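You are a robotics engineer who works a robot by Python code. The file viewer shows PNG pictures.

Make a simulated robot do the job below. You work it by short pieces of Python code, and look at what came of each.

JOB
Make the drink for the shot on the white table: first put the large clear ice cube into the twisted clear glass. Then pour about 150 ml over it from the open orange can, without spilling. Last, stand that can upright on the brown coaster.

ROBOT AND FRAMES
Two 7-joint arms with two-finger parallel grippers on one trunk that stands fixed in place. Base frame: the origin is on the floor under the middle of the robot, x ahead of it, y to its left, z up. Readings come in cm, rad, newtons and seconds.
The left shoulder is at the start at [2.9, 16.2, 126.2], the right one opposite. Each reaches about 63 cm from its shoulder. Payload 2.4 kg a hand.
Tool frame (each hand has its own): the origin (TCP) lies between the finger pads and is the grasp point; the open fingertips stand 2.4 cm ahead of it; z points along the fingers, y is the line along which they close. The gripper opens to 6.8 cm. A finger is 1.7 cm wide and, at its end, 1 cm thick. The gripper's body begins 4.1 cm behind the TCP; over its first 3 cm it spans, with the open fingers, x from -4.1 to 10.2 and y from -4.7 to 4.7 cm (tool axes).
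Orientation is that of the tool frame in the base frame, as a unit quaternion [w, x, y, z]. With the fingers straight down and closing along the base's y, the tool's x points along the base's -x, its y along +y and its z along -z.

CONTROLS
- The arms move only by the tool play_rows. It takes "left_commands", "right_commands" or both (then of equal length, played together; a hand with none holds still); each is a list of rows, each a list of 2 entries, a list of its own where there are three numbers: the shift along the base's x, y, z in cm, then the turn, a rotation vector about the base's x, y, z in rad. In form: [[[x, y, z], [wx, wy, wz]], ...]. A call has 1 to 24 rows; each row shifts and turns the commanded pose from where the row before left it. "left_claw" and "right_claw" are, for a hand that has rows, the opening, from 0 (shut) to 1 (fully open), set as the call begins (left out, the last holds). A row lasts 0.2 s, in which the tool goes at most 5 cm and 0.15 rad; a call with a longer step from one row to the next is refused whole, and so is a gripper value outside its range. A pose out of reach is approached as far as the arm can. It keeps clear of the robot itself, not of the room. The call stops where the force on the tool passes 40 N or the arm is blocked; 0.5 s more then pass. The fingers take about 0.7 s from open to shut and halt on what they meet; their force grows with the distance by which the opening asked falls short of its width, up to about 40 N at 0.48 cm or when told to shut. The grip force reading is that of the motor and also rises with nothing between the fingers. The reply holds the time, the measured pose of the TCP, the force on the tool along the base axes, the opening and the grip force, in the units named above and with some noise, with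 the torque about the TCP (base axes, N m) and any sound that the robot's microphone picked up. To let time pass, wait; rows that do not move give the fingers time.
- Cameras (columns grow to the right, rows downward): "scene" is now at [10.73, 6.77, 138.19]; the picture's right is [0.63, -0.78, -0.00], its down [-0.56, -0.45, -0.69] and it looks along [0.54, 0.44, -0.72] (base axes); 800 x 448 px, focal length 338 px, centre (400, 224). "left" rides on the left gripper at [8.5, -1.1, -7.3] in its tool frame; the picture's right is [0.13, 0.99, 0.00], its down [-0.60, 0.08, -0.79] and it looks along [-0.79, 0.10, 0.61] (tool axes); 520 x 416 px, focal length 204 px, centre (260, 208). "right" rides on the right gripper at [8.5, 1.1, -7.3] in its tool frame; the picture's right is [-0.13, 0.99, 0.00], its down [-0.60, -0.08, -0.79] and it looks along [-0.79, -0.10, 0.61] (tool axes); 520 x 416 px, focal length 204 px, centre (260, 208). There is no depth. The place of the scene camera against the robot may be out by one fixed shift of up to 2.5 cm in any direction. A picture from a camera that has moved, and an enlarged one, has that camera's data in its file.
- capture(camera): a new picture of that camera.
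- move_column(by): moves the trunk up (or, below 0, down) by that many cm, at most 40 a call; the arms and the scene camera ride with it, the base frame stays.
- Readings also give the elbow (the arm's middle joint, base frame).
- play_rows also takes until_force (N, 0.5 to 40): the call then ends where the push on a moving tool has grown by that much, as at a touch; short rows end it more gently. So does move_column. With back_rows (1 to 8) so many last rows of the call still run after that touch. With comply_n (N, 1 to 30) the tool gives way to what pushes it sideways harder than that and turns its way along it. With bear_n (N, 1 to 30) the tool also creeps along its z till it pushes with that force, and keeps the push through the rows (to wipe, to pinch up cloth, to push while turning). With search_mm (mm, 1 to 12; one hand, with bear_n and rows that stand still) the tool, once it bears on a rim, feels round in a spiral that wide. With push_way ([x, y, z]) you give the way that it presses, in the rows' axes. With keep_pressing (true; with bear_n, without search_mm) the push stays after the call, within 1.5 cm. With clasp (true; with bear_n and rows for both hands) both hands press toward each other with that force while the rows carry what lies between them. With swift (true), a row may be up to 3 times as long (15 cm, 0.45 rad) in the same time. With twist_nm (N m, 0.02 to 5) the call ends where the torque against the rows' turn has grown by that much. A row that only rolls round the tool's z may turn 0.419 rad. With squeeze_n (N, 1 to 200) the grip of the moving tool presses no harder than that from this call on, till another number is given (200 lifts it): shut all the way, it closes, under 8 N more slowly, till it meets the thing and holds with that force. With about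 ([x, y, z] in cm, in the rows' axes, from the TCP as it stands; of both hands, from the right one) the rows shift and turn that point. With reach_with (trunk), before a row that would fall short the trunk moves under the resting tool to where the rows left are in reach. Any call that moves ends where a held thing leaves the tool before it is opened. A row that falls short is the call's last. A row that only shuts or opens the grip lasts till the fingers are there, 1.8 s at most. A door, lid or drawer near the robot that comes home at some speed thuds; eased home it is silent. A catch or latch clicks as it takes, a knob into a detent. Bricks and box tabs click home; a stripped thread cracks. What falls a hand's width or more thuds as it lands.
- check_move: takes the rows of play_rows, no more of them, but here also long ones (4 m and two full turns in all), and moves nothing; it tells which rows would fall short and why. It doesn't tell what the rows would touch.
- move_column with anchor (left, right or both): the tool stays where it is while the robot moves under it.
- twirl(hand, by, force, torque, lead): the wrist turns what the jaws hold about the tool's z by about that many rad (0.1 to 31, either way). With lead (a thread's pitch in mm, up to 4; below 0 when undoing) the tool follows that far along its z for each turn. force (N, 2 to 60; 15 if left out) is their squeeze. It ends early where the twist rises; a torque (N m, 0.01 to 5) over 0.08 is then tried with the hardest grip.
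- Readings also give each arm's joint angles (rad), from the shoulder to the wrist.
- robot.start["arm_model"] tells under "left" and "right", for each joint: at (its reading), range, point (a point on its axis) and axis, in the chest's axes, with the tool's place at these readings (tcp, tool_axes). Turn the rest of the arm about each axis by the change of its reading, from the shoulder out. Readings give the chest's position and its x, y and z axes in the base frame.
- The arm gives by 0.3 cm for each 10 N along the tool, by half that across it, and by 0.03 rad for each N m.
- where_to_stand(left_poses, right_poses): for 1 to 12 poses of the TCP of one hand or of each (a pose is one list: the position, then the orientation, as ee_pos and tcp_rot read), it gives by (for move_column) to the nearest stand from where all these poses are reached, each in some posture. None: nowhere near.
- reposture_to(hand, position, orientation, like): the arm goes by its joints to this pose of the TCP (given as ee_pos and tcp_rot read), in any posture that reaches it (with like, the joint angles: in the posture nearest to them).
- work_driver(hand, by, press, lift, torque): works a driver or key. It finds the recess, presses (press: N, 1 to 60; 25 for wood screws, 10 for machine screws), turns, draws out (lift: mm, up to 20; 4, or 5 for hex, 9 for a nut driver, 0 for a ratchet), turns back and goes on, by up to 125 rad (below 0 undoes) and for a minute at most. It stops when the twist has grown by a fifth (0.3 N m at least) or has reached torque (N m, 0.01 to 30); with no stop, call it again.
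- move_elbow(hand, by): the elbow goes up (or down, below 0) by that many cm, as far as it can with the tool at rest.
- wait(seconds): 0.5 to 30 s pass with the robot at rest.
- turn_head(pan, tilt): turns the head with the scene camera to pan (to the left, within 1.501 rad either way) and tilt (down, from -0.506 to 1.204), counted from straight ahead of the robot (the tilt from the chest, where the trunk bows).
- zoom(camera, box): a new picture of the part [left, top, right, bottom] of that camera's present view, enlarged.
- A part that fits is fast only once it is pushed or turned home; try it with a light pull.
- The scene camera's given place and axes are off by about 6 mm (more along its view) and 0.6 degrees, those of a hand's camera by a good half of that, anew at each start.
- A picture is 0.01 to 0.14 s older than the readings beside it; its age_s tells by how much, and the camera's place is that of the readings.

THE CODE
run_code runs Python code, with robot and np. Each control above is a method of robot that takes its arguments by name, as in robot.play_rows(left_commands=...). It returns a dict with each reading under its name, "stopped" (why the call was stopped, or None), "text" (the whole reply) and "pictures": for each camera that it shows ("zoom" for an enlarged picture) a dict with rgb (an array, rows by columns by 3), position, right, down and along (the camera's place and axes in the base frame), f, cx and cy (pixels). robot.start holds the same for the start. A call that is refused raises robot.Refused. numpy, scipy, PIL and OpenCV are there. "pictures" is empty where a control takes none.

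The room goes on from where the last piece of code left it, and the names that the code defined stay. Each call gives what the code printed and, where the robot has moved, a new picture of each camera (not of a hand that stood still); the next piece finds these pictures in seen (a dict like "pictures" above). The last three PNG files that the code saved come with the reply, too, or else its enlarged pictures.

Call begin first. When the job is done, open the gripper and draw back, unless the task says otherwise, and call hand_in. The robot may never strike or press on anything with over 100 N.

Request:
begin()

```text
The code runs in /workdir/runs/start0.
time: 0.0
left_ee_pos: [29.26, 32.27, 126.94]
left_tcp_rot: [0.0, 0.0, 1.0, 0.0]
left_force: [0.5, 0.1, 0.8]
left_torque: [-0.01, -0.03, 0.02]
left_finger_gap: 6.8
left_grip_force: 0.1
left_joint angles: [-0.113, 2.115, 0.415, 1.662, 2.133, -1.726, 0.293]
left_elbow: [7.25, 36.12, 139.18]
right_ee_pos: [32.16, 6.62, 123.45]
right_tcp_rot: [-0.001, 0.0, 1.0, -0.001]
right_force: [-0.3, 0.4, -0.8]
right_torque: [0.01, -0.01, 0.02]
right_finger_gap: 6.82
right_grip_force: 0.1
right_joint angles: [1.88, 0.016, -1.323, 1.363, -1.349, 1.864, -1.728]
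right_elbow: [25.63, -14.08, 133.01]
trunk travel left (down, up): [-47.5, 37.5]
chest position: [1.44, 0.32, 126.11]
chest axes: [[0.9992, -0.0001, -0.0407], [0.0, 1.0, -0.0024], [0.0407, 0.0024, 0.9992]]
head pan, tilt: [0.682, 0.799]
at 0 s; pictures: scene, right, left
```

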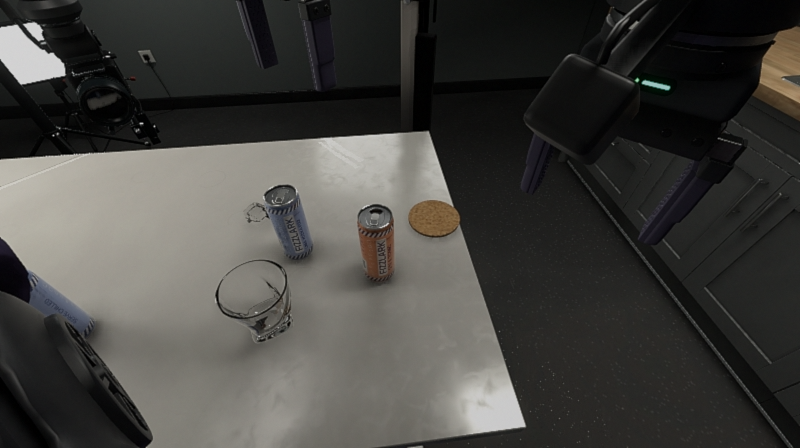

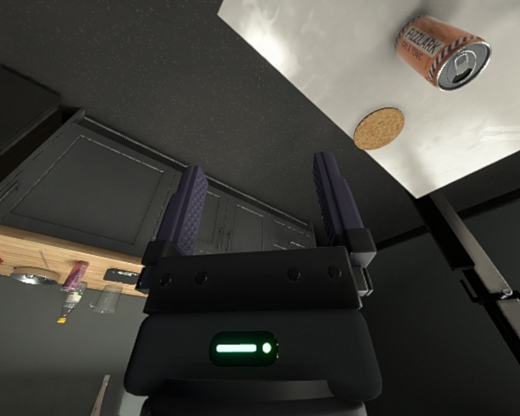

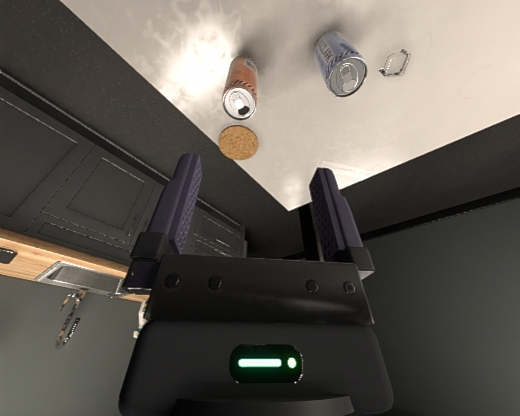

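```python
import json
s=robot.start
for k,v in s.items():
    if k=='pictures':
        for c,p in v.items():
            print(c,{a:b for a,b in p.items() if a!='rgb'})
    else: print(k,v)
from PIL import Image
def save(p,name): Image.fromarray(np.asarray(p['rgb']).astype(np.uint8)).save(name)
z=robot.zoom(camera='scene',box=[200,160,480,360]); save(z['pictures']['zoom'],'z1.png')
print({a:b for a,b in z['pictures']['zoom'].items() if a!='rgb'}, z['pictures']['zoom']['rgb'].shape)
z=robot.zoom(camera='left',box=[200,10,430,170]); save(z['pictures']['zoom'],'z2.png')
```

```text
stopped None
text time: 0.0
left_ee_pos: [29.26, 32.27, 126.94]
left_tcp_rot: [0.0, 0.0, 1.0, 0.0]
left_force: [0.5, 0.1, 0.8]
left_torque: [-0.01, -0.03, 0.02]
left_finger_gap: 6.8
left_grip_force: 0.1
left_joint angles: [-0.113, 2.115, 0.415, 1.662, 2.133, -1.726, 0.293]
left_elbow: [7.25, 36.12, 139.18]
right_ee_pos: [32.16, 6.62, 123.45]
right_tcp_rot: [-0.001, 0.0, 1.0, -0.001]
right_force: [-0.3, 0.4, -0.8]
right_torque: [0.01, -0.01, 0.02]
right_finger_gap: 6.82
right_grip_force: 0.1
right_joint angles: [1.88, 0.016, -1.323, 1.363, -1.349, 1.864, -1.728]
right_elbow: [25.63, -14.08, 133.01]
trunk travel left (down, up): [-47.5, 37.5]
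chest position: [1.44, 0.32, 126.11]
chest axes: [[0.9992, -0.0001, -0.0407], [0.0, 1.0, -0.0024], [0.0407, 0.0024, 0.9992]]
head pan, tilt: [0.682, 0.799]
time 0.0
left_ee_pos [29.26, 32.27, 126.94]
left_tcp_rot [0.0, 0.0, 1.0, 0.0]
left_force [0.5, 0.1, 0.8]
left_torque [-0.01, -0.03, 0.02]
left_finger_gap 6.8
left_grip_force 0.1
left_joint angles [-0.113, 2.115, 0.415, 1.662, 2.133, -1.726, 0.293]
left_elbow [7.25, 36.12, 139.18]
right_ee_pos [32.16, 6.62, 123.45]
right_tcp_rot [-0.001, 0.0, 1.0, -0.001]
right_force [-0.3, 0.4, -0.8]
right_torque [0.01, -0.01, 0.02]
right_finger_gap 6.82
right_grip_force 0.1
right_joint angles [1.88, 0.016, -1.323, 1.363, -1.349, 1.864, -1.728]
right_elbow [25.63, -14.08, 133.01]
trunk travel left (down, up) [-47.5, 37.5]
chest position [1.44, 0.32, 126.11]
chest axes [[0.9992, -0.0001, -0.0407], [0.0, 1.0, -0.0024], [0.0407, 0.0024, 0.9992]]
head pan, tilt [0.682, 0.799]
scene {'position': array([ 10.73,   6.77, 138.19]), 'right': array([ 6.305e-01, -7.762e-01, -7.000e-04]), 'down': array([-0.5595, -0.4538, -0.6936]), 'along': array([ 0.5381,  0.4377, -0.7204]), 'f': 338.1, 'cx': 400.0, 'cy': 224.0, 'age_s': 0.094}
right {'position': array([ 23.55,   7.74, 130.8 ]), 'right': array([ 1.293e-01,  9.916e-01, -2.000e-04]), 'down': array([ 0.6044, -0.0786,  0.7928]), 'along': array([ 0.7861, -0.1027, -0.6094]), 'f': 203.6, 'cx': 260.0, 'cy': 208.0, 'age_s': 0.074}
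left {'position': array([ 20.58,  31.19, 134.2 ]), 'right': array([-1.297e-01,  9.915e-01, -5.000e-04]), 'down': array([0.6037, 0.0794, 0.7932]), 'along': array([ 0.7865,  0.1026, -0.6089]), 'f': 203.6, 'cx': 260.0, 'cy': 208.0, 'age_s': 0.069}
arm_model {'left': {'at': [-0.11345, 2.11534, 0.41574, 1.66155, 2.13314, -1.72613, 0.29391], 'range': [[-1.15192, 2.96706], [-0.40143, 2.56563], [-2.56563, 2.56563], [0.03491, 2.51327], [-2.86234, 2.86234], [-2.00713, 2.00713], [-3.00197, 3.00197]], 'point': [[1.49, 9.81, 0.04], [1.48, 15.92, 0.06], [1.89, 22.05, 3.77], [5.32, 35.8, 13.06], [12.32, 35.96, 15.84], [26.4, 31.66, 18.78], [26.65, 31.69, 13.28]], 'axis': [[0.0001, -1.0, -0.0024], [0.994, 0.0004, -0.1092], [-0.0565, -0.8542, -0.5169], [0.316, 0.4759, -0.8208], [-0.9381, 0.2862, -0.1952], [-0.2886, -0.9573, -0.0166], [-0.0442, -0.004, 0.999]], 'slides': [False, False, False, False, False, False, False], 'tcp': [27.14, 31.73, 2.19], 'tool_axes': [[-0.999, -0.0007, -0.0442], [-0.0008, 1.0, 0.0039], [0.0442, 0.004, -0.999]]}, 'right': {'at': [1.87955, 0.01518, -1.32313, 1.36293, -1.34914, 1.86384, -1.72718], 'range': [[-1.15192, 2.96706], [-0.40143, 2.56563], [-2.56563, 2.56563], [0.03491, 2.51327], [-2.86234, 2.86234], [-2.00713, 2.00713], [-3.00197, 3.00197]], 'point': [[1.49, -10.41, -0.01], [1.49, -16.53, -0.02], [8.31, -16.64, 2.19], [24.08, -14.37, 7.97], [27.52, -8.25, 10.74], [29.56, 5.93, 15.22], [29.8, 5.95, 9.72]], 'axis': [[0.0001, -1.0, -0.0024], [0.3077, 0.0023, -0.9515], [0.9514, -0.0158, 0.3077], [-0.3019, -0.2474, 0.9207], [0.1361, 0.9447, 0.2984], [-0.9869, 0.1557, -0.0429], [0.0439, 0.0035, -0.999]], 'slides': [False, False, False, False, False, False, False], 'tcp': [30.29, 5.99, -1.37], 'tool_axes': [[-0.999, 0.0, -0.0439], [-0.0002, 1.0, 0.0035], [0.0439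, 0.0035, -0.999]]}}
{'position': array([ 10.73,   6.77, 138.19]), 'right': array([ 6.305e-01, -7.762e-01, -7.000e-04]), 'down': array([-0.5595, -0.4538, -0.6936]), 'along': array([ 0.5381,  0.4377, -0.7204]), 'f': 757.4, 'cx': 534.4, 'cy': 143.4, 'age_s': 0.094} (448, 800, 3)
at 0 s; pictures: z1.png, z2.png
```

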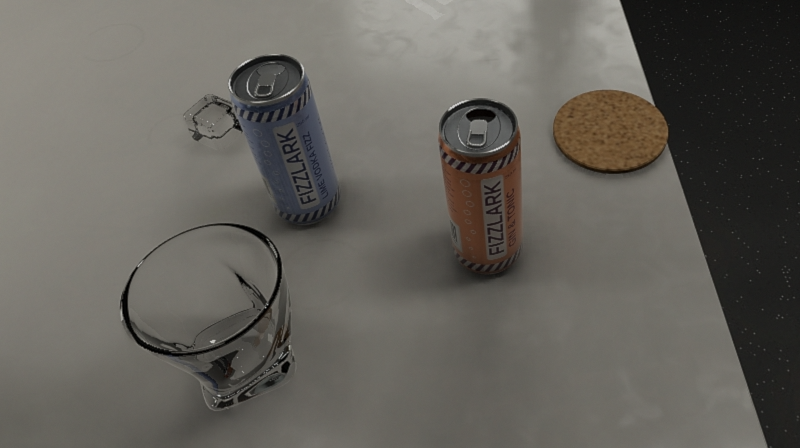

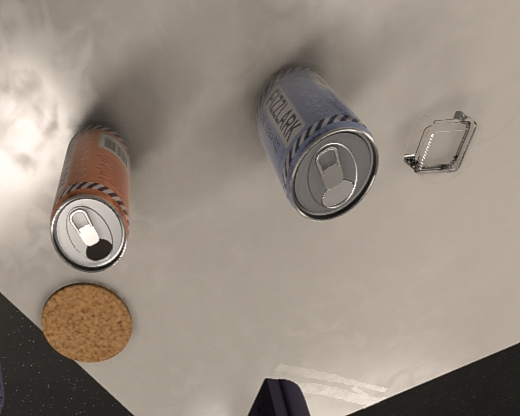

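```python
from scipy.spatial.transform import Rotation as Rot
np.set_printoptions(precision=3,suppress=True)
def ray(p,u,v):
    d=np.array(p['along'])+np.array(p['right'])*(u-p['cx'])/p['f']+np.array(p['down'])*(v-p['cy'])/p['f']
    return np.array(p['position'],float),d/np.linalg.norm(d)
def tri(*obs):
    A=np.zeros((3,3));b=np.zeros(3);rs=[]
    for p,u,v in obs:
        o,d=ray(p,u,v);M=np.eye(3)-np.outer(d,d);A+=M;b+=M@o;rs.append((o,M))
    x=np.linalg.solve(A,b)
    return x,[round(float(np.linalg.norm(M@(x-o))),2) for o,M in rs]
def onz(p,u,v,z):
    o,d=ray(p,u,v);return o+d*(z-o[2])/d[2]
def proj(p,X):
    d=np.asarray(X,float)-np.array(p['position']);z=d@np.array(p['along'])
    return np.stack([p['cx']+p['f']*(d@np.array(p['right']))/z,p['cy']+p['f']*(d@np.array(p['down']))/z],-1)
P0=s['pictures']
S,L,R=P0['scene'],P0['left'],P0['right']
print('orange top',tri((S,375,216),(L,239,104),(R,464,68)))
print('coaster',tri((S,434,218),(L,238,143),(R,379,128)))
print('coaster LR',tri((L,238,143),(R,379,128)))
print('orange top LR',tri((L,239,104),(R,464,68)))
print('blue top',tri((S,281,195),(L,347,77)))
print('cube',tri((S,257,212),(L,395,63)))
print('corner',tri((S,429,131),(L,290,210),(R,418,198)),tri((L,290,210),(R,418,198)))
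print('corner2',tri((S,525,427),(R,218,14)))
r=robot.turn_head(pan=1.2,tilt=0.8)
save(robot.capture(camera='scene')['pictures']['scene'],'a.png')
r=robot.turn_head(pan=0.9,tilt=1.15)
save(robot.capture(camera='scene')['pictures']['scene'],'b.png')
r=robot.turn_head(pan=0.8,tilt=0.3)
save(robot.capture(camera='scene')['pictures']['scene'],'c.png')
r=robot.turn_head(pan=0.9,tilt=0.8)
```

```text
orange top (array([ 34.963,  30.159, 104.389]), [0.78, 0.16, 0.65])
coaster (array([49.979, 29.763, 92.35 ]), [0.72, 0.09, 0.73])
coaster LR (array([50.699, 29.693, 91.115]), [0.21, 0.21])
orange top LR (array([ 35.35 ,  29.977, 103.643]), [0.04, 0.04])
blue top (array([ 28.854,  43.26 , 105.989]), [0.37, 0.37])
cube (array([29.002, 54.441, 95.66 ]), [0.49, 0.49])
corner (array([75.256, 48.918, 91.912]), [0.87, 0.21, 0.7]) (array([76.591, 49.26 , 90.655]), [0.0, 0.0])
corner2 (array([28.743,  1.404, 91.439]), [0.37, 0.37])
at 5 s; pictures: scene, a.png, b.png, c.png
```

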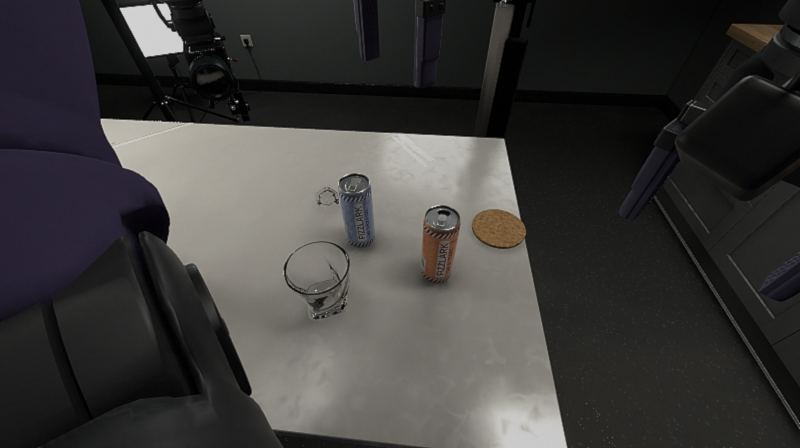

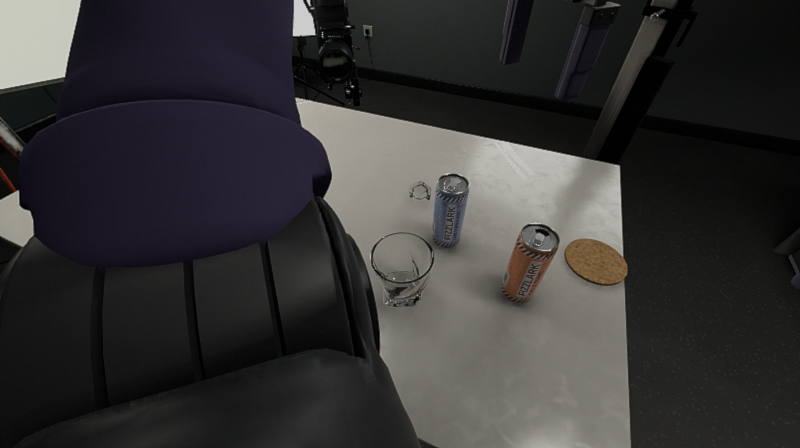

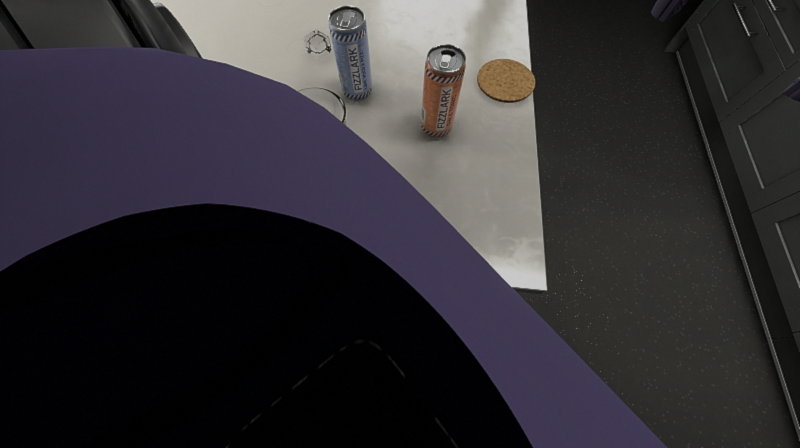

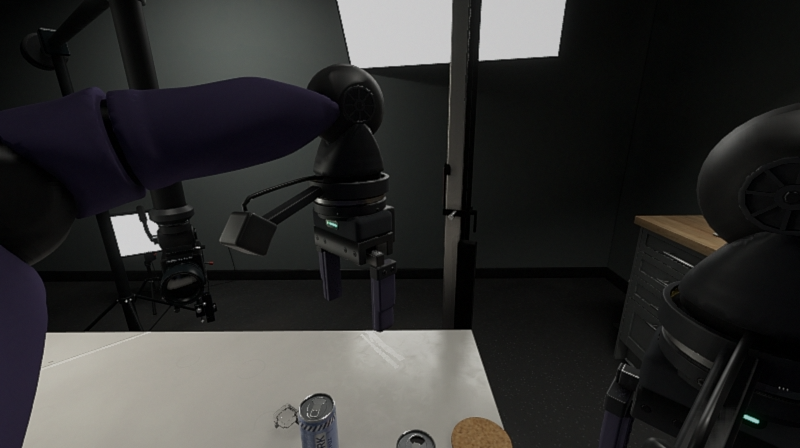

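```python
def q2R(q): return Rot.from_quat([q[1],q[2],q[3],q[0]])
def R2q(R):
    q=R.as_quat();return [float(q[3]),float(q[0]),float(q[1]),float(q[2])]
state={'r':None}
def upd(r):
    state['r']=r;return r
def now():
    return upd(robot.wait(seconds=0.5))
def pose(h,r=None):
    r=r or state['r'];return np.array(r[h+'_ee_pos'],float),q2R(r[h+'_tcp_rot'])
def mkrows(p0,R0,p1,R1,step=3.0,astep=0.1):
    dp=np.asarray(p1,float)-p0;dw=(R1*R0.inv()).as_rotvec()
    n=int(max(1,np.ceil(np.linalg.norm(dp)/step),np.ceil(np.linalg.norm(dw)/astep)))
    return [[list(map(float,dp/n)),list(map(float,dw/n))] for _ in range(n)]
def brief(r,h):
    print(h,'t',r['time'],'pos',r[h+'_ee_pos'],'q',r[h+'_tcp_rot'],'F',r[h+'_force'],'gap',r[h+'_finger_gap'],'grip',r[h+'_grip_force'],'elbow',r[h+'_elbow'],'J',r[h+'_joint angles'],'stopped',r['stopped'])
def go(h,p1=None,R1=None,step=3.0,astep=0.1,claw=None,quiet=False,**kw):
    p0,R0=pose(h)
    p1=p0 if p1 is None else p1;R1=R0 if R1 is None else R1
    rows=mkrows(p0,R0,p1,R1,step,astep)
    for i in range(0,len(rows),24):
        a={h+'_commands':rows[i:i+24]}
        if claw is not None:a[h+'_claw']=claw
        r=upd(robot.play_rows(**a,**kw))
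        if r['stopped']:break
    if not quiet or r['stopped']:brief(r,h)
    return r
def chk(h,p1,R1):
    p0,R0=pose(h)
    r=robot.check_move(**{h+'_commands':[[list(map(float,np.asarray(p1)-p0)),list(map(float,(R1*R0.inv()).as_rotvec()))]]})
    print(r['text']);return r
DOWN=q2R([0,0,1,0])
def Rz(deg):return Rot.from_euler('z',deg,degrees=True)
def cap(c,name=None):
    p=robot.capture(camera=c)['pictures'][c]
    if name:save(p,name)
    return p
def zoom(c,box,name=None):
    p=robot.zoom(camera=c,box=[int(round(b)) for b in box])['pictures']['zoom']
    if name:save(p,name)
    return p
print('glass base',onz(S,271,325,91),'other',onz(S,85,325,91))
r=now();print(r['text'])
r=go('left',[29,32,127],Rz(90)*DOWN)
La=cap('left','a.png')
r=go('left',[29,36,127],Rz(150)*DOWN)
Lb=cap('left','b.png')
print(r['text'])
```

```text
glass base [17.366 37.216 91.   ] other [-0.29  58.967 91.   ]
time: 6.0
left_ee_pos: [29.29, 32.28, 126.96]
left_tcp_rot: [-0.001, 0.0, 1.0, -0.001]
left_force: [0.4, -0.1, -0.6]
left_mean force: [0.07, 0.12, 0.26]
left_torque: [0.02, 0.0, 0.03]
left_finger_gap: 6.8
left_grip_force: 0.1
left_joint angles: [-0.117, 2.117, 0.417, 1.658, 2.135, -1.726, 0.291]
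left_elbow: [7.25, 36.12, 139.18]
right_ee_pos: [32.13, 6.61, 123.45]
right_tcp_rot: [-0.002, 0.0, 1.0, -0.001]
right_force: [-0.1, -0.3, -0.2]
right_mean force: [0.24, -0.11, -0.07]
right_torque: [0.02, 0.01, 0.02]
right_finger_gap: 6.82
right_grip_force: 0.1
right_joint angles: [1.88, 0.016, -1.323, 1.363, -1.347, 1.866, -1.726]
right_elbow: [25.63, -14.08, 133.01]
trunk travel left (down, up): [-47.5, 37.5]
chest position: [1.44, 0.32, 126.11]
chest axes: [[0.9992, -0.0001, -0.0407], [0.0, 1.0, -0.0024], [0.0407, 0.0024, 0.9992]]
head pan, tilt: [0.899, 0.799]
left t 10.2 pos [28.55, 31.9, 127.03] q [-0.002, -0.706, 0.708, 0.002] F [0.0, -0.2, 0.0] gap 6.8 grip 0.0 elbow [6.1, 33.64, 142.54] J [0.0, 2.311, 0.138, 1.693, 2.311, -1.557, 1.752] stopped None
left t 12.7 pos [29.16, 35.95, 127.12] q [0.001, 0.967, -0.255, -0.001] F [-1.4, 0.0, 0.6] gap 6.8 grip 0.0 elbow [6.21, 33.15, 142.3] J [-0.023, 2.34, 0.01, 1.539, 2.34, -1.539, 2.611] stopped None
time: 12.7
left_ee_pos: [29.16, 35.95, 127.12]
left_tcp_rot: [0.001, 0.967, -0.255, -0.001]
left_force: [-1.4, 0.0, 0.6]
left_torque: [-0.02, 0.0, 0.0]
left_finger_gap: 6.8
left_grip_force: 0.0
left_joint angles: [-0.023, 2.34, 0.01, 1.539, 2.34, -1.539, 2.611]
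left_elbow: [6.21, 33.15, 142.3]
right_ee_pos: [32.14, 6.61, 123.45]
right_tcp_rot: [-0.002, 0.0, 1.0, -0.001]
right_force: [0.4, 0.0, 1.3]
right_torque: [0.01, -0.04, -0.01]
right_finger_gap: 6.82
right_grip_force: 0.1
right_joint angles: [1.878, 0.016, -1.325, 1.365, -1.349, 1.864, -1.726]
right_elbow: [25.92, -14.23, 133.35]
left joints allow a turn about the tool's z of: [5.76, -0.524]
trunk travel left (down, up): [-47.5, 37.5]
chest position: [1.43, 0.33, 126.16]
chest axes: [[0.9992, -0.0001, -0.0405], [0.0, 1.0, -0.0024], [0.0405, 0.0024, 0.9992]]
head pan, tilt: [0.899, 0.799]
at 13 s; pictures: scene, left, a.png, b.png
```

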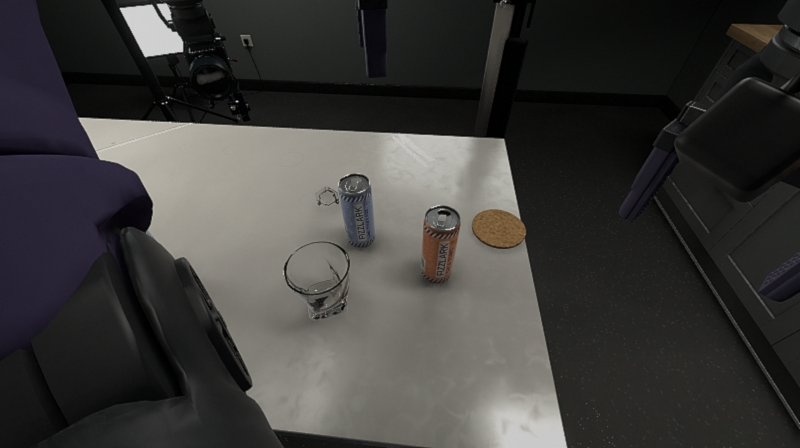

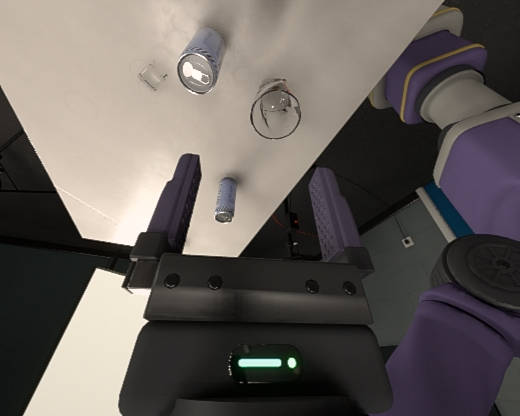

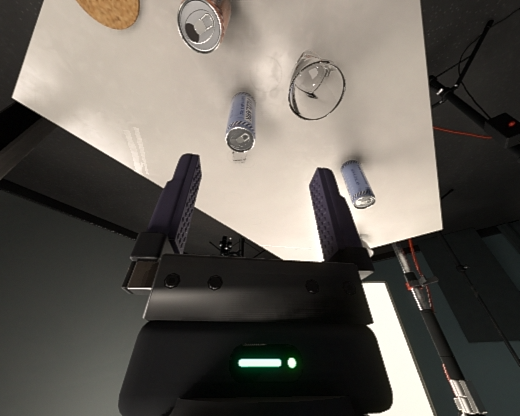

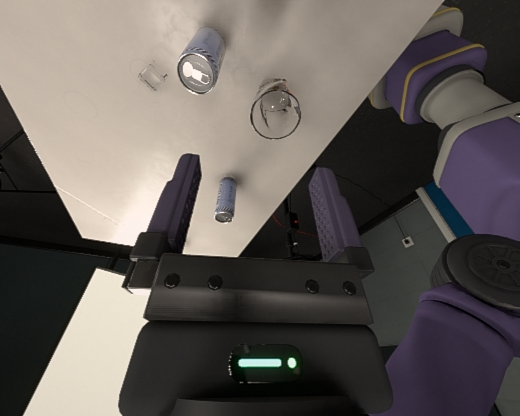

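```python
Zg1=zoom('left',[225,60,325,140],'a.png')
Zc1=zoom('left',[110,40,200,112],'b.png')
Zg2=zoom('scene',[240,230,410,325],'c.png')
for p in (Zg1,Zc1,Zg2): print({a:b for a,b in p.items() if a!='rgb'})
```

```text
{'position': array([ 36.97,  32.59, 134.24]), 'right': array([-0.378, -0.926,  0.001]), 'down': array([-0.561,  0.23 ,  0.795]), 'along': array([-0.737,  0.299, -0.607]), 'f': 1059.0, 'cx': 182.0, 'cy': 769.6, 'age_s': 0.065}
{'position': array([ 36.97,  32.59, 134.24]), 'right': array([-0.378, -0.926,  0.001]), 'down': array([-0.561,  0.23 ,  0.795]), 'along': array([-0.737,  0.299, -0.607]), 'f': 1176.6, 'cx': 866.7, 'cy': 970.7, 'age_s': 0.065}
{'position': array([  9.15,   8.33, 138.25]), 'right': array([ 0.783, -0.622, -0.002]), 'down': array([-0.449, -0.563, -0.694]), 'along': array([ 0.431,  0.544, -0.72 ]), 'f': 1591.2, 'cx': 752.9, 'cy': -27.8, 'age_s': 0.09}
at 13 s; pictures: a.png, b.png, c.png
```

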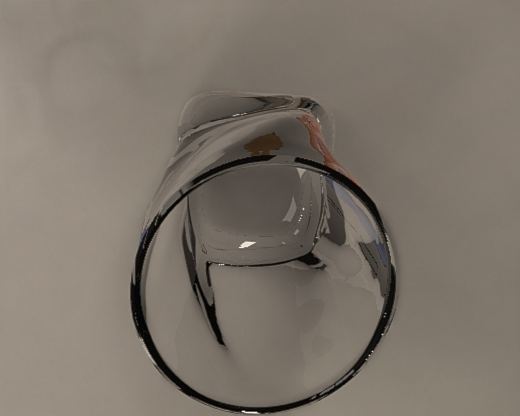

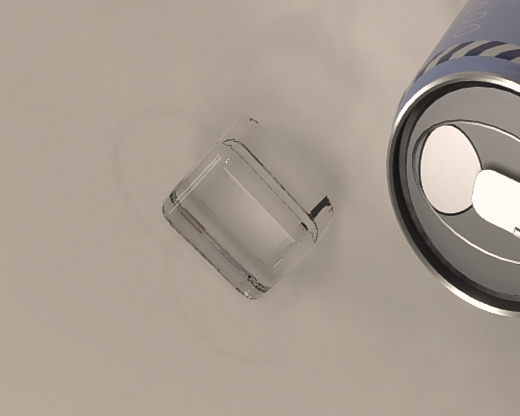

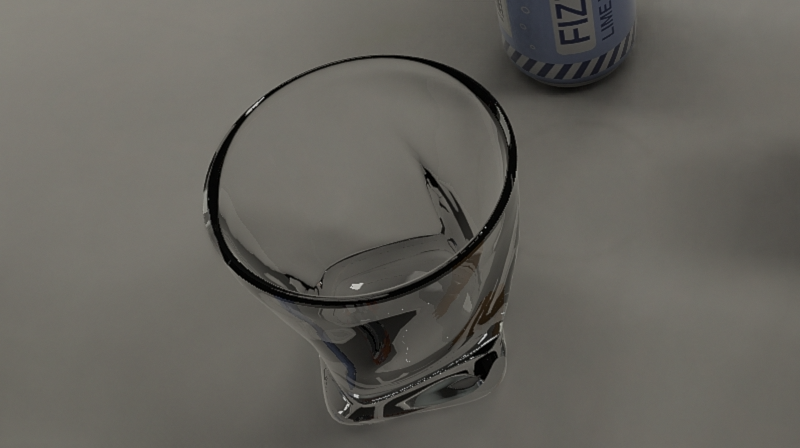

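```python
from scipy.optimize import least_squares
def fitcircle(obs,x0,fixz=None):
    def res(x):
        out=[]
        z=x[2] if fixz is None else fixz
        for p,pts in obs:
            for u,v in pts:
                X=onz(p,u,v,z);out.append(np.hypot(X[0]-x[0],X[1]-x[1])-x[3])
        return out
    f=least_squares(res,x0);return f.x,np.abs(f.fun).max()
g1=[(130,290),(264,155),(398,285),(262,415),(160,205),(360,190),(165,377),(362,375)]
g2=[(203,200),(380,55),(517,160),(340,306),(260,98),(470,77),(480,245),(240,275)]
ga=[(289,92),(317,61),(347,88),(316,121)]
print(fitcircle([(Zg1,g1),(La,ga)],[17,37,101,4.5]))
print(fitcircle([(Zg1,g1),(Zg2,g2)],[17,37,101,4.5]))
r=go('left',[27,46,121],Rz(60)*DOWN)
Lc=cap('left','a.png')
u,v=proj(Lc,[29.5,56,92.5]);print(u,v)
Zc2=zoom('left',[u-45,v-36,u+45,v+36],'b.png')
```

```text
(array([18.206, 37.127, 99.272,  4.646]), np.float64(0.14526421537712242))
(array([ 18.15 ,  37.529, 100.011,   4.597]), np.float64(0.6987181330842378))
left t 17.0 pos [26.71, 45.98, 121.09] q [0.003, -0.499, 0.866, -0.004] F [0.3, -0.3, 0.2] gap 6.8 grip 0.1 elbow [5.42, 38.71, 134.46] J [0.077, 1.913, 0.01, 1.353, 1.897, -1.681, 0.843] stopped None
268.4853943533919 114.79471545632573
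at 17 s; pictures: scene, left, a.png, b.png
```

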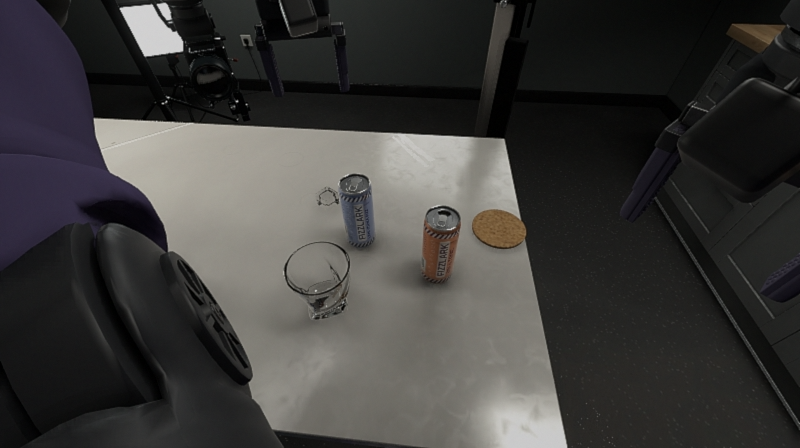

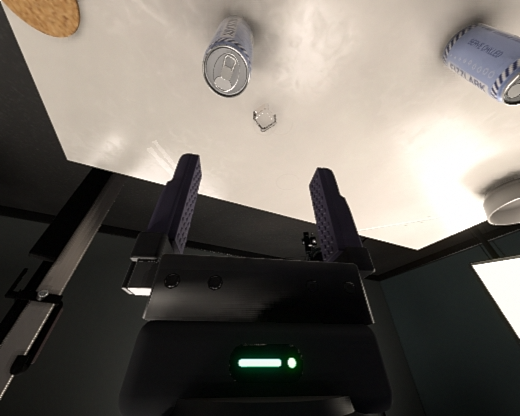

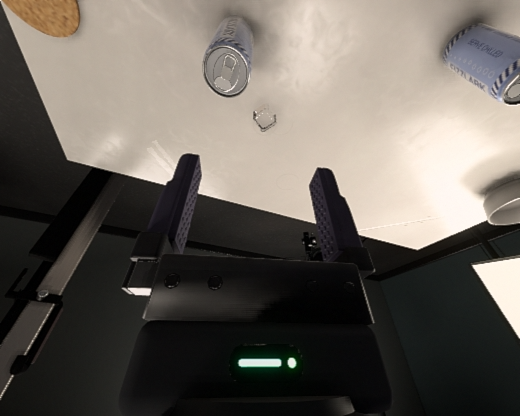

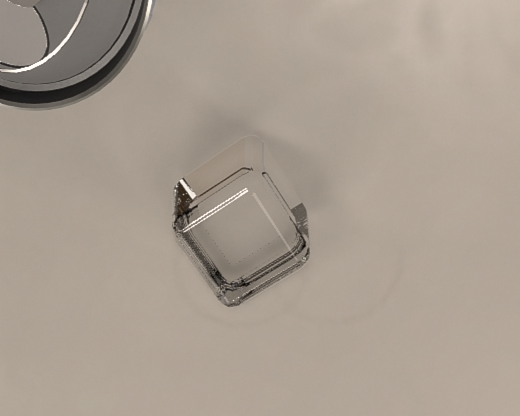

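```python
from scipy.spatial import ConvexHull
import itertools,cv2
def cubepts(x,rad=0.3):
    cx,cy,cz,yaw,sz=x[:5]
    h=sz/2-rad
    C=np.array(list(itertools.product([-h,h],repeat=3)))
    rs=np.random.RandomState(0);d=rs.randn(300,3);d/=np.linalg.norm(d,axis=1)[:,None]
    P=(C[:,None]+rad*d[None]).reshape(-1,3)
    return Rz(yaw).apply(P)+[cx,cy,cz]
def silres(P,p,pts):
    H=ConvexHull(proj(p,P));E=H.equations
    return [np.max(E[:,:2]@np.array(q)+E[:,2]) for q in pts]
c1=[(250,117),(290,155),(334,203),(327,222),(290,267),(255,300),(205,260),(163,212),(172,190),(200,160)]
c2=[(255,135),(215,155),(180,178),(173,205),(172,228),(200,270),(230,306),(270,284),(310,258),(308,210),(285,170)]
for y0 in (0,20,45,65):
    f=least_squares(lambda x:silres(cubepts(x),Zc1,c1)+silres(cubepts(x),Zc2,c2),[29.5,57,92.5,y0,3],diff_step=1e-4)
    print(f.x,np.abs(f.fun).max(),f.cost)
print(onz(Lc,500,205,91))
zoom('left',[420,150,520,250],'a.png');
```

```text
[30.366 56.44  92.07   9.066  3.275] 2.439623845696076 26.286327526002722
[30.366 56.44  92.07   9.066  3.275] 2.439609927391757 26.28632753313684
[30.366 56.44  92.07   9.066  3.275] 2.4396463092554086 26.286327507974846
[30.366 56.44  92.07   9.066  3.275] 2.4396693617072174 26.286327508102122
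[-22.744 107.505  91.   ]
at 17 s; pictures: a.png
```

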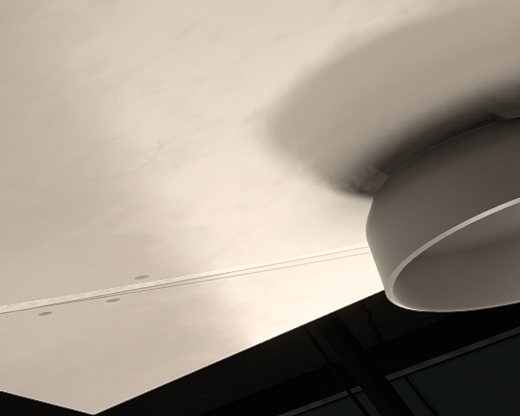

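```python
def tool(zdir,xhint):
    z=np.array(zdir,float);z/=np.linalg.norm(z);x=np.array(xhint,float);x-=z*(x@z);x/=np.linalg.norm(x)
    return Rot.from_matrix(np.stack([x,np.cross(z,x),z],1))
def hdir(deg):return np.array([np.cos(np.radians(deg)),np.sin(np.radians(deg)),0])
def tilted(az,tilt):
    # fingers lean toward azimuth az by tilt from straight down, camera on the upper side
    t=np.radians(tilt);h=hdir(az);Z=np.array([0,0,1.])
    return tool(h*np.sin(t)-Z*np.cos(t),h*np.cos(t)+Z*np.sin(t))
cube=np.array([30.37,56.44,92.6])
def wts(h,ps):
    r=robot.where_to_stand(**{h+'_poses':[list(map(float,p))+R2q(R) for p,R in ps]});return r['text']
print('down',wts('left',[(cube,Rz(9)*DOWN)]))
print('down99',wts('left',[(cube,Rz(99)*DOWN)]))
for az in (9,99):
  for t in (0,15,30,45):
    print(az,t,wts('left',[(cube,tilted(az,t))]))
chk('left',cube,Rz(9)*DOWN)
```

```text
down by: None
down99 by: None
9 0 by: None
9 15 by: None
9 30 by: -20.0
9 45 by: -20.0
99 0 by: None
99 15 by: None
99 30 by: -20.0
99 45 by: -20.0
left hand would fall short: row 1 (row 1: joint 1 at its end (1 is at the shoulder); short by 11.7 cm and 0.349 rad; no clear posture reaches the last pose from here; with reach_with the robot looks for a place from which the rows are in reach)
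at 17 s; pictures: scene
```

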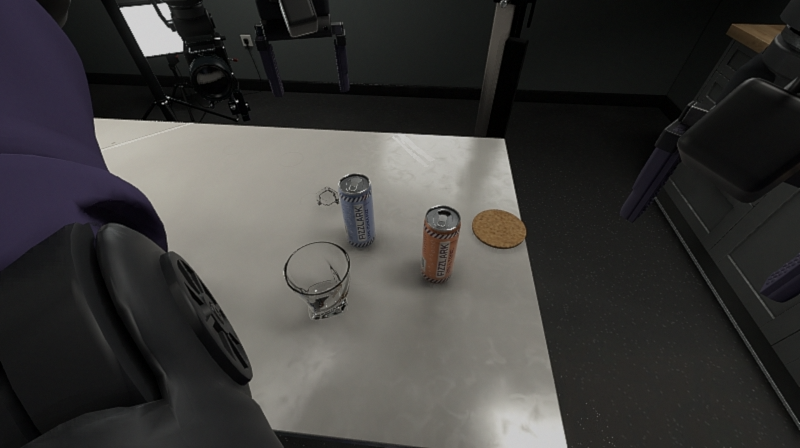

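```python
AM=s['arm_model']
def fk_chest(h,q,links=False):
    m=AM[h];Rm=np.eye(3);t=np.zeros(3);pts=[]
    for i in range(7):
        a=np.array(m['axis'][i]);a=a/np.linalg.norm(a);p=np.array(m['point'][i])
        pts.append(Rm@p+t)
        Ri=Rot.from_rotvec(a*(q[i]-m['at'][i])).as_matrix()
        t=t+Rm@(p-Ri@p);Rm=Rm@Ri
    P=Rm@np.array(m['tcp'])+t;Rt=Rm@np.array(m['tool_axes']).T
    return (P,Rt,np.array(pts)) if links else (P,Rt)
def chest(r=None):
    r=r or state['r'];return np.array(r['chest position']),np.array(r['chest axes']).T
def fk(h,q,ch=None):
    c,A=ch or chest();P,Rt,pts=fk_chest(h,q,True);return c+A@P,Rot.from_matrix(A@Rt),pts@A.T+c
r=now()
for h in ('left','right'):
    P,Rt,pts=fk(h,r[h+'_joint angles']);print(P,r[h+'_ee_pos'],R2q(Rt),r[h+'_tcp_rot'],pts[3],r[h+'_elbow'])
r=go('right',[34,-14,128],None)
r=go('left',[27,42,130],None)
r=upd(robot.move_column(by=-10));print(r['text'])
```

```text
[ 26.128  45.631 121.201] [26.71, 45.97, 121.08] [0.004174449022351085, -0.49948121645786475, 0.8663115188230116, -0.0023325384666363523] [0.003, -0.499, 0.866, -0.004] [  5.095  38.788 134.341] [5.42, 38.71, 134.46]
[ 31.475   6.284 123.603] [32.13, 6.61, 123.45] [0.0013982986824781557, -0.0004919806220383463, 0.999998900323612, -4.546898804005147e-05] [-0.002, 0.0, 1.0, -0.001] [ 25.697 -14.052 133.26 ] [25.97, -13.82, 133.42]
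right t 20.3 pos [33.82, -14.4, 127.91] q [-0.002, 0.0, 1.0, -0.001] F [-0.4, 0.5, -1.5] gap 6.82 grip 0.0 elbow [19.39, -29.85, 137.48] J [2.211, 0.721, -1.656, 1.616, -1.096, 1.859, -2.197] stopped None
left t 21.6 pos [26.99, 42.11, 129.96] q [0.003, -0.499, 0.866, -0.004] F [0.4, -0.1, 0.1] gap 6.8 grip 0.0 elbow [6.45, 36.18, 139.71] J [-0.021, 2.14, 0.204, 1.246, 2.089, -1.843, 0.874] stopped None
time: 23.4
left_ee_pos: [27.0, 42.04, 119.9]
left_tcp_rot: [0.003, -0.499, 0.866, -0.004]
left_force: [0.0, 0.4, -0.7]
left_torque: [0.02, -0.03, 0.01]
left_finger_gap: 6.8
left_grip_force: 0.1
left_joint angles: [0.061, 2.068, 0.271, 1.288, 2.011, -1.913, 0.916]
left_elbow: [6.22, 36.71, 128.21]
right_ee_pos: [33.67, -14.33, 118.1]
right_tcp_rot: [-0.001, 0.0, 1.0, -0.001]
right_force: [0.3, -0.7, -0.6]
right_torque: [0.02, -0.04, 0.02]
right_finger_gap: 6.82
right_grip_force: 0.0
right_joint angles: [2.061, 0.726, -1.356, 1.658, -1.187, 2.014, -2.087]
right_elbow: [21.2, -30.37, 124.44]
trunk travel left (down, up): [-37.5, 47.5]
chest position: [2.31, 0.18, 116.07]
chest axes: [[0.9969, -0.0001, -0.0781], [0.0, 1.0, -0.0013], [0.0781, 0.0013, 0.9969]]
head pan, tilt: [0.899, 0.799]
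at 23 s; pictures: scene, right, left
```

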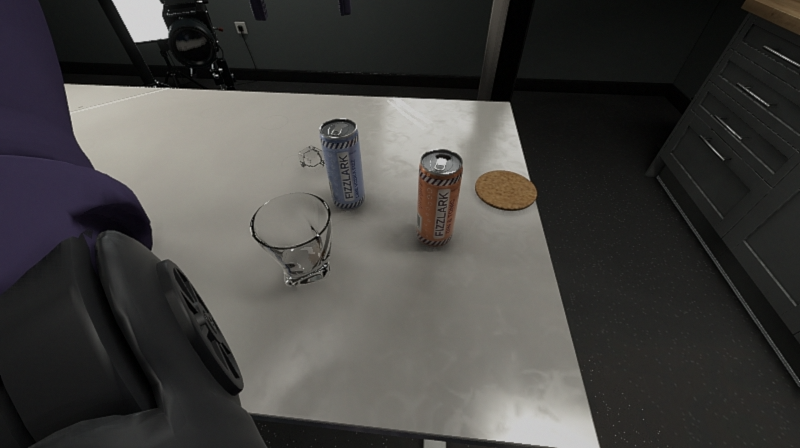

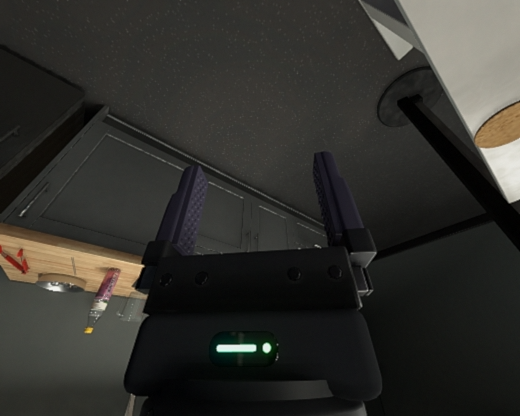

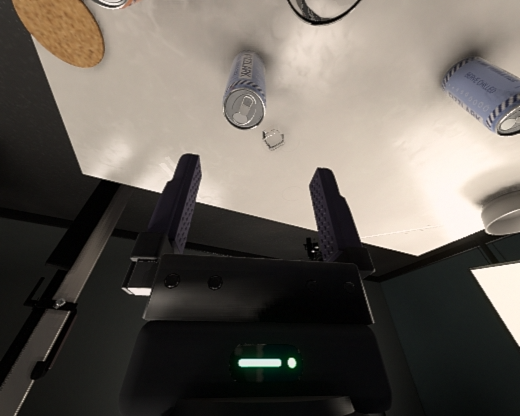

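```python
def chest_at(z):
    a=0.0407+(126.11-z)*0.00374;x=1.44+(126.11-z)*0.087
    return np.array([x,0.2,z]),Rot.from_euler('y',a).as_matrix()
RNG=np.array(AM['left']['range'])
def fkfast(h,q):
    m=AMn[h];Rm=np.eye(3);t=np.zeros(3);pts=np.zeros((7,3));axs=np.zeros((7,3))
    for i in range(7):
        a=m['axis'][i];p=m['point'][i];K=m['K'][i];th=q[i]-m['at'][i]
        pts[i]=Rm@p+t;axs[i]=Rm@a
        Ri=np.eye(3)+np.sin(th)*K+(1-np.cos(th))*(K@K)
        t=t+Rm@(p-Ri@p);Rm=Rm@Ri
    return Rm@m['tcp']+t,Rm@m['T'],pts,axs
AMn={}
for h in AM:
    m=AM[h];ax=np.array(m['axis']);ax/=np.linalg.norm(ax,axis=1)[:,None]
    AMn[h]=dict(axis=ax,point=np.array(m['point']),at=np.array(m['at']),tcp=np.array(m['tcp']),T=Rot.from_matrix(np.array(m['tool_axes']).T).as_matrix(),
      K=[np.array([[0,-a[2],a[1]],[a[2],0,-a[0]],[-a[1],a[0],0]]) for a in ax])
def ik(h,p,R,ch,q0,iters=60,marg=0.03):
    c,A=ch;pt=A.T@(np.asarray(p)-c-np.array([0.6,0.3,-0.15]));Rt=A.T@R.as_matrix();q=np.array(q0,float)
    lo,hi=RNG[:,0]+marg,RNG[:,1]-marg
    for it in range(iters):
        P,Rm,pts,axs=fkfast(h,q)
        e=np.r_[pt-P,20*Rot.from_matrix(Rt@Rm.T).as_rotvec()]
        if np.linalg.norm(e)<0.02:break
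        J=np.vstack([np.cross(axs,P-pts).T,20*axs.T])
        dq=J.T@np.linalg.solve(J@J.T+2*np.eye(6),e)
        bad=((q+dq<lo)|(q+dq>hi))
        if bad.any():
            J=J*(~bad)[None];dq2=J.T@np.linalg.solve(J@J.T+2*np.eye(6),e);dq=np.where(bad,dq,dq2)
        dq*=min(1,0.4/np.abs(dq).max());q=np.clip(q+dq,lo,hi)
    return q,np.linalg.norm(e),pts@A.T+c
def iks(h,p,R,ch,n=20,seed=0):
    rs=np.random.RandomState(seed);out=[]
    for i in range(n):
        q,e,pts=ik(h,p,R,ch,RNG[:,0]+rs.rand(7)*(RNG[:,1]-RNG[:,0]))
        if e<0.1:out.append((q,pts))
    return out
import time
t0=time.time()
for zc in (116,111,106):
  for t in (20,25,30,35,40,45):
    so=iks('left',cube,tilted(9,t),chest_at(zc),n=10)
    print(zc,t,len(so))
    for q,pts in so[:3]:print('    ',q,pts[3],pts[5])
print(time.time()-t0)
```

```text
116 20 6
     [ 0.48   1.232 -0.078  0.747 -1.834  1.28  -0.612] [  9.42   38.626 109.55 ] [ 24.145  55.24  108.354]
     [ 0.561  1.326 -0.415  0.749  1.558 -1.176  2.546] [  9.116  39.079 111.082] [ 24.153  55.223 108.354]
     [-1.122  2.103 -0.385  0.75  -2.688 -0.843  1.948] [ 15.197  37.23  117.856] [ 24.158  55.225 108.361]
116 25 6
     [ 0.265  1.192  0.204  0.85  -1.868  1.247 -0.612] [  7.91   38.556 108.279] [ 22.826  55.035 107.799]
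     [ 0.668  1.469 -0.878  0.85   1.957 -0.936  2.514] [  7.672  39.716 113.259] [ 22.839  55.025 107.801]
     [-1.094  2.14  -0.536  0.85  -2.371 -0.803  1.733] [ 15.527  36.977 118.524] [ 22.844  55.027 107.805]
116 30 6
     [ 0.151  1.115  0.432  0.929 -1.934  1.236 -0.639] [  6.913  38.102 106.664] [ 21.553  54.826 107.132]
     [ 0.681  1.537 -1.038  0.928  2.171 -0.778  2.438] [  6.645  39.952 114.238] [ 21.567  54.82  107.131]
     [-1.092  2.163 -0.625  0.928 -2.099 -0.802  1.531] [ 15.752  36.813 118.795] [ 21.574  54.826 107.137]
116 35 7
     [ 0.104  1.036  0.591  0.985 -1.983  1.224 -0.685] [  6.302  37.466 105.122] [ 20.355  54.649 106.352]
     [ 0.909  1.582 -1.368  0.987  2.376 -0.647  2.317] [  5.866  40.067 114.838] [ 20.364  54.63  106.355]
     [-0.815  1.946 -0.412  0.985  0.562  0.604 -1.527] [ 11.372  38.751 119.039] [ 20.35   54.642 106.349]
116 40 6
     [ 0.086  0.961  0.711  1.028 -2.011  1.209 -0.743] [  5.94   36.732 103.714] [ 19.222  54.473 105.469]
     [ 1.124  1.611 -1.643  1.031  2.574 -0.548  2.159] [  5.139  40.126 115.008] [ 19.236  54.438 105.485]
     [-0.063  1.649 -0.595  1.028 -0.307  0.516 -1.128] [  6.013  40.079 116.102] [ 19.208  54.464 105.465]
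116 45 8
     [ 0.142  0.858  0.853  1.059 -2.098  1.238 -0.837] [  6.479  35.545 101.997] [ 18.162  54.294 104.493]
     [ 2.937  2.064 -2.536  1.062  1.517 -0.936  2.408] [  3.132  37.922 105.775] [ 18.15   54.263 104.499]
     [ 1.408  1.634 -1.961  1.06   2.784 -0.481  1.961] [  4.46   40.146 114.808] [ 18.183  54.282 104.508]
111 20 6
     [ 0.759  1.482 -0.659  0.865  1.686 -1.228  2.616] [  8.171  39.803 109.317] [ 24.153  55.226 108.352]
     [ 0.749  1.481 -0.647  0.865  1.684 -1.229  2.616] [  8.167  39.803 109.296] [ 24.152  55.224 108.352]
     [-0.537  1.771  0.093  0.864 -0.859  0.991 -0.642] [  9.289  39.508 113.459] [ 24.144  55.238 108.355]
111 25 5
     [ 0.873  1.582 -0.964  0.96   1.909 -1.043  2.596] [  6.631  40.06  110.674] [ 22.827  55.014 107.795]
     [-0.934  2.284 -0.869  0.958 -2.152 -0.942  1.668] [ 17.207  35.51  116.824] [ 22.846  55.032 107.804]
     [ 1.636  0.667  1.711  0.959 -1.185 -1.427  1.617] [ 21.404  32.96  110.095] [ 22.833  55.027 107.801]
111 30 6
     [ 0.252  1.099  0.619  1.033 -2.112  1.471 -0.61 ] [  7.85   38.141 101.917] [ 21.564  54.845 107.13 ]
     [ 0.977  1.644 -1.165  1.035  2.048 -0.9    2.552] [  5.41   40.148 111.344] [ 21.569  54.823 107.131]
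     [-0.95   2.305 -0.931  1.034 -1.927 -0.955  1.505] [ 17.523  35.273 116.896] [ 21.577  54.832 107.136]
111 35 8
     [ 0.235  1.015  0.758  1.095 -2.169  1.469 -0.657] [  7.697  37.416 100.263] [ 20.354  54.649 106.351]
     [ 2.937  1.901 -2.491  1.097  1.439 -1.177  2.6  ] [  4.408  39.274 104.363] [ 20.36   54.629 106.354]
     [ 1.106  1.689 -1.351  1.096  2.156 -0.78   2.49 ] [  4.315  40.171 111.592] [ 20.365  54.635 106.354]
111 40 7
     [ 0.242  0.938  0.868  1.143 -2.209  1.462 -0.714] [ 7.782 36.612 98.811] [ 19.222  54.474 105.469]
     [ 2.937  1.987 -2.398  1.145  1.396 -1.157  2.564] [  3.736  38.737 102.709] [ 19.218  54.448 105.476]
     [ 1.313  1.724 -1.572  1.144  2.232 -0.685  2.419] [  3.244  40.157 111.325] [ 19.231  54.454 105.474]
111 45 7
     [ 0.264  0.865  0.962  1.181 -2.238  1.455 -0.779] [ 8.075 35.745 97.531] [ 18.161  54.294 104.493]
     [ 2.927  2.053 -2.333  1.182  1.397 -1.115  2.52 ] [  3.119  38.211 101.436] [ 18.165  54.287 104.499]
     [ 1.483  1.758 -1.748  1.182  2.318 -0.603  2.325] [  2.282  40.101 110.852] [ 18.177  54.285 104.498]
106 20 8
     [ 2.54   1.519 -2.38   0.892 -1.402  1.325 -0.502] [  8.106  39.91  106.986] [ 24.147  55.24  108.355]
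     [ 2.671  1.512 -2.536  0.894  1.763 -1.313  2.638] [  8.077  39.904 107.171] [ 24.15   55.217 108.355]
     [ 0.713  1.474 -0.292  0.892  1.478 -1.454  2.645] [  8.48   39.854 104.83 ] [ 24.15   55.224 108.351]
106 25 8
     [ 2.713  1.628 -2.41   0.989 -1.517  1.314 -0.48 ] [  6.554  40.1   105.26 ] [ 22.825  55.034 107.801]
     [ 2.87   1.641 -2.536  0.99   1.594 -1.331  2.663] [  6.614  40.086 104.958] [ 22.834  55.02  107.8  ]
     [ 0.775  1.634 -0.669  0.991  1.82  -1.207  2.645] [  6.361  40.089 107.12 ] [ 22.823  55.014 107.793]
106 30 7
     [ 2.937  1.761 -2.428  1.07  -1.685  1.352 -0.48 ] [  5.684  39.939 102.621] [ 21.557  54.837 107.13 ]
     [ 2.937  1.761 -2.429  1.07   1.457 -1.351  2.662] [  5.684  39.938 102.615] [ 21.567  54.822 107.131]
     [ 0.925  1.707 -0.928  1.071  1.961 -1.054  2.619] [  4.912  40.097 107.877] [ 21.555  54.816 107.123]
106 35 8
     [ 2.937  1.851 -2.326  1.136 -1.745  1.336 -0.494] [  4.907  39.647 100.84 ] [ 20.357  54.653 106.352]
     [ 2.729  1.805 -2.24   1.138  1.505 -1.261  2.658] [  4.307  39.87  102.037] [ 20.36   54.63  106.354]
     [ 1.057  1.756 -1.115  1.138  2.051 -0.932  2.58 ] [  3.663  40.058 108.09 ] [ 20.361  54.632 106.351]
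106 40 7
     [ 2.937  1.928 -2.252  1.192 -1.774  1.306 -0.517] [ 4.245 39.256 99.283] [ 19.223  54.475 105.47 ]
     [ 2.768  1.886 -2.203  1.193  1.469 -1.231  2.638] [  3.539  39.532 100.441] [ 19.229  54.455 105.472]
     [ 1.194  1.794 -1.279  1.193  2.12  -0.826  2.531] [  2.522  39.997 107.937] [ 19.229  54.454 105.471]
106 45 7
     [ 2.937  1.997 -2.197  1.238 -1.782  1.265 -0.547] [ 3.669 38.796 97.894] [ 18.165  54.306 104.491]
     [ 2.749  1.947 -2.157  1.239  1.481 -1.17   2.611] [ 2.694 39.186 99.322] [ 18.171  54.283 104.494]
     [ 1.344  1.826 -1.434  1.239  2.176 -0.737  2.473] [  1.472  39.916 107.44 ] [ 18.175  54.288 104.494]
2.602412223815918
at 23 s; pictures: none, as the robot has not moved
```

```python
Rc=tilted(9,20)
r=go('left',[25,52,118],Rz(120)*DOWN)
chk('left',[26.5,55.5,110],Rc)
r=go('left',[26.5,55.5,110],Rc)
Ld=cap('left')
u,v=proj(Ld,[30.37,56.44,92.07]);print(u,v)
Zc3=zoom('left',[u-45,v-36,u+45,v+36],'b.png')
```

```text
left t 26.5 pos [25.15, 52.17, 117.98] q [0.003, 0.865, -0.502, 0.0] F [0.7, 0.6, -0.8] gap 6.8 grip 0.1 elbow [11.3, 36.28, 127.76] J [-0.295, 2.15, 0.103, 0.592, 2.14, -1.845, 1.332] stopped None
every row is in reach
left t 29.7 pos [26.5, 55.45, 110.11] q [-0.014, 0.982, 0.081, 0.171] F [0.4, -0.6, 0.0] gap 6.8 grip 0.1 elbow [4.58, 39.23, 123.4] J [0.325, 1.918, -0.398, 1.023, 2.089, -1.326, 2.642] stopped None
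254.90228859839786 91.77826132771946
at 30 s; pictures: scene, left, b.png
```

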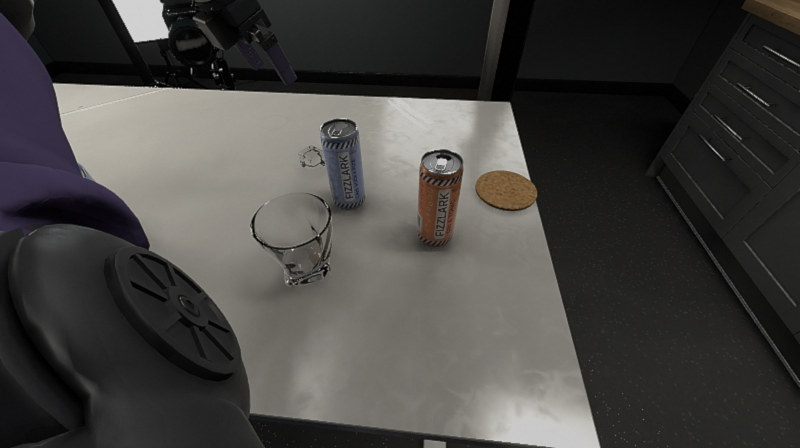

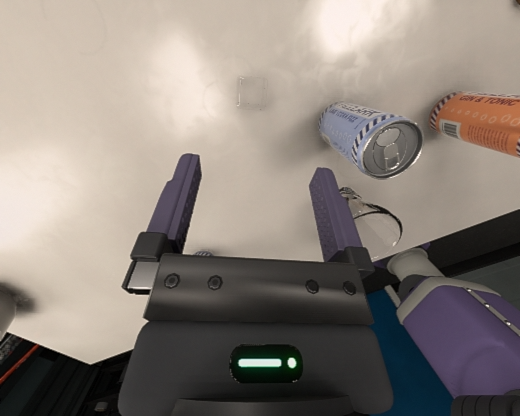

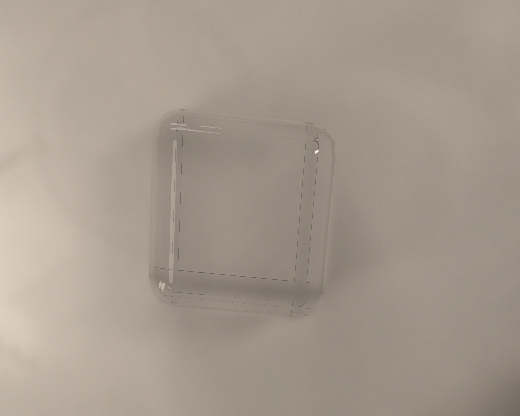

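```python
c3=[(182,109),(250,115),(310,123),(335,150),(330,220),(322,295),(295,318),(230,312),(170,305),(150,275),(151,200),(155,130)]
f=least_squares(lambda x:silres(cubepts(x,.4),Zc1,c1)+silres(cubepts(x,.4),Zc2,c2)+silres(cubepts(x,.4),Zc3,c3),[30.3,56.4,92.1,9,3.3],diff_step=1e-4)
print(f.x,np.abs(f.fun).max(),f.cost)
cb=f.x
Rc=tilted(cb[3],20)
zc=Rc.apply([0,0,1])
g=np.array([cb[0],cb[1],cb[2]])-1.0*zc
print(g)
chk('left',g,Rc)
r=go('left',g-6*zc,Rc,step=2)
Le=cap('left')
u,v=proj(Le,cb[:3]);print(u,v)
Zc4=zoom('left',[u-60,v-48,u+60,v+48],'b.png')
```

```text
[30.217 56.744 91.578 10.932  3.435] 7.944758308047426 366.64796074443876
[29.881 56.679 92.518]
every row is in reach
left t 31.9 pos [27.95, 56.32, 97.98] q [-0.015, 0.981, 0.092, 0.171] F [-0.2, -0.4, 0.5] gap 6.8 grip 0.1 elbow [5.85, 40.02, 117.21] J [0.311, 1.655, -0.515, 0.993, 1.962, -1.072, 2.642] stopped None
260.3160996516464 128.87673231517797
at 32 s; pictures: scene, left, b.png
```

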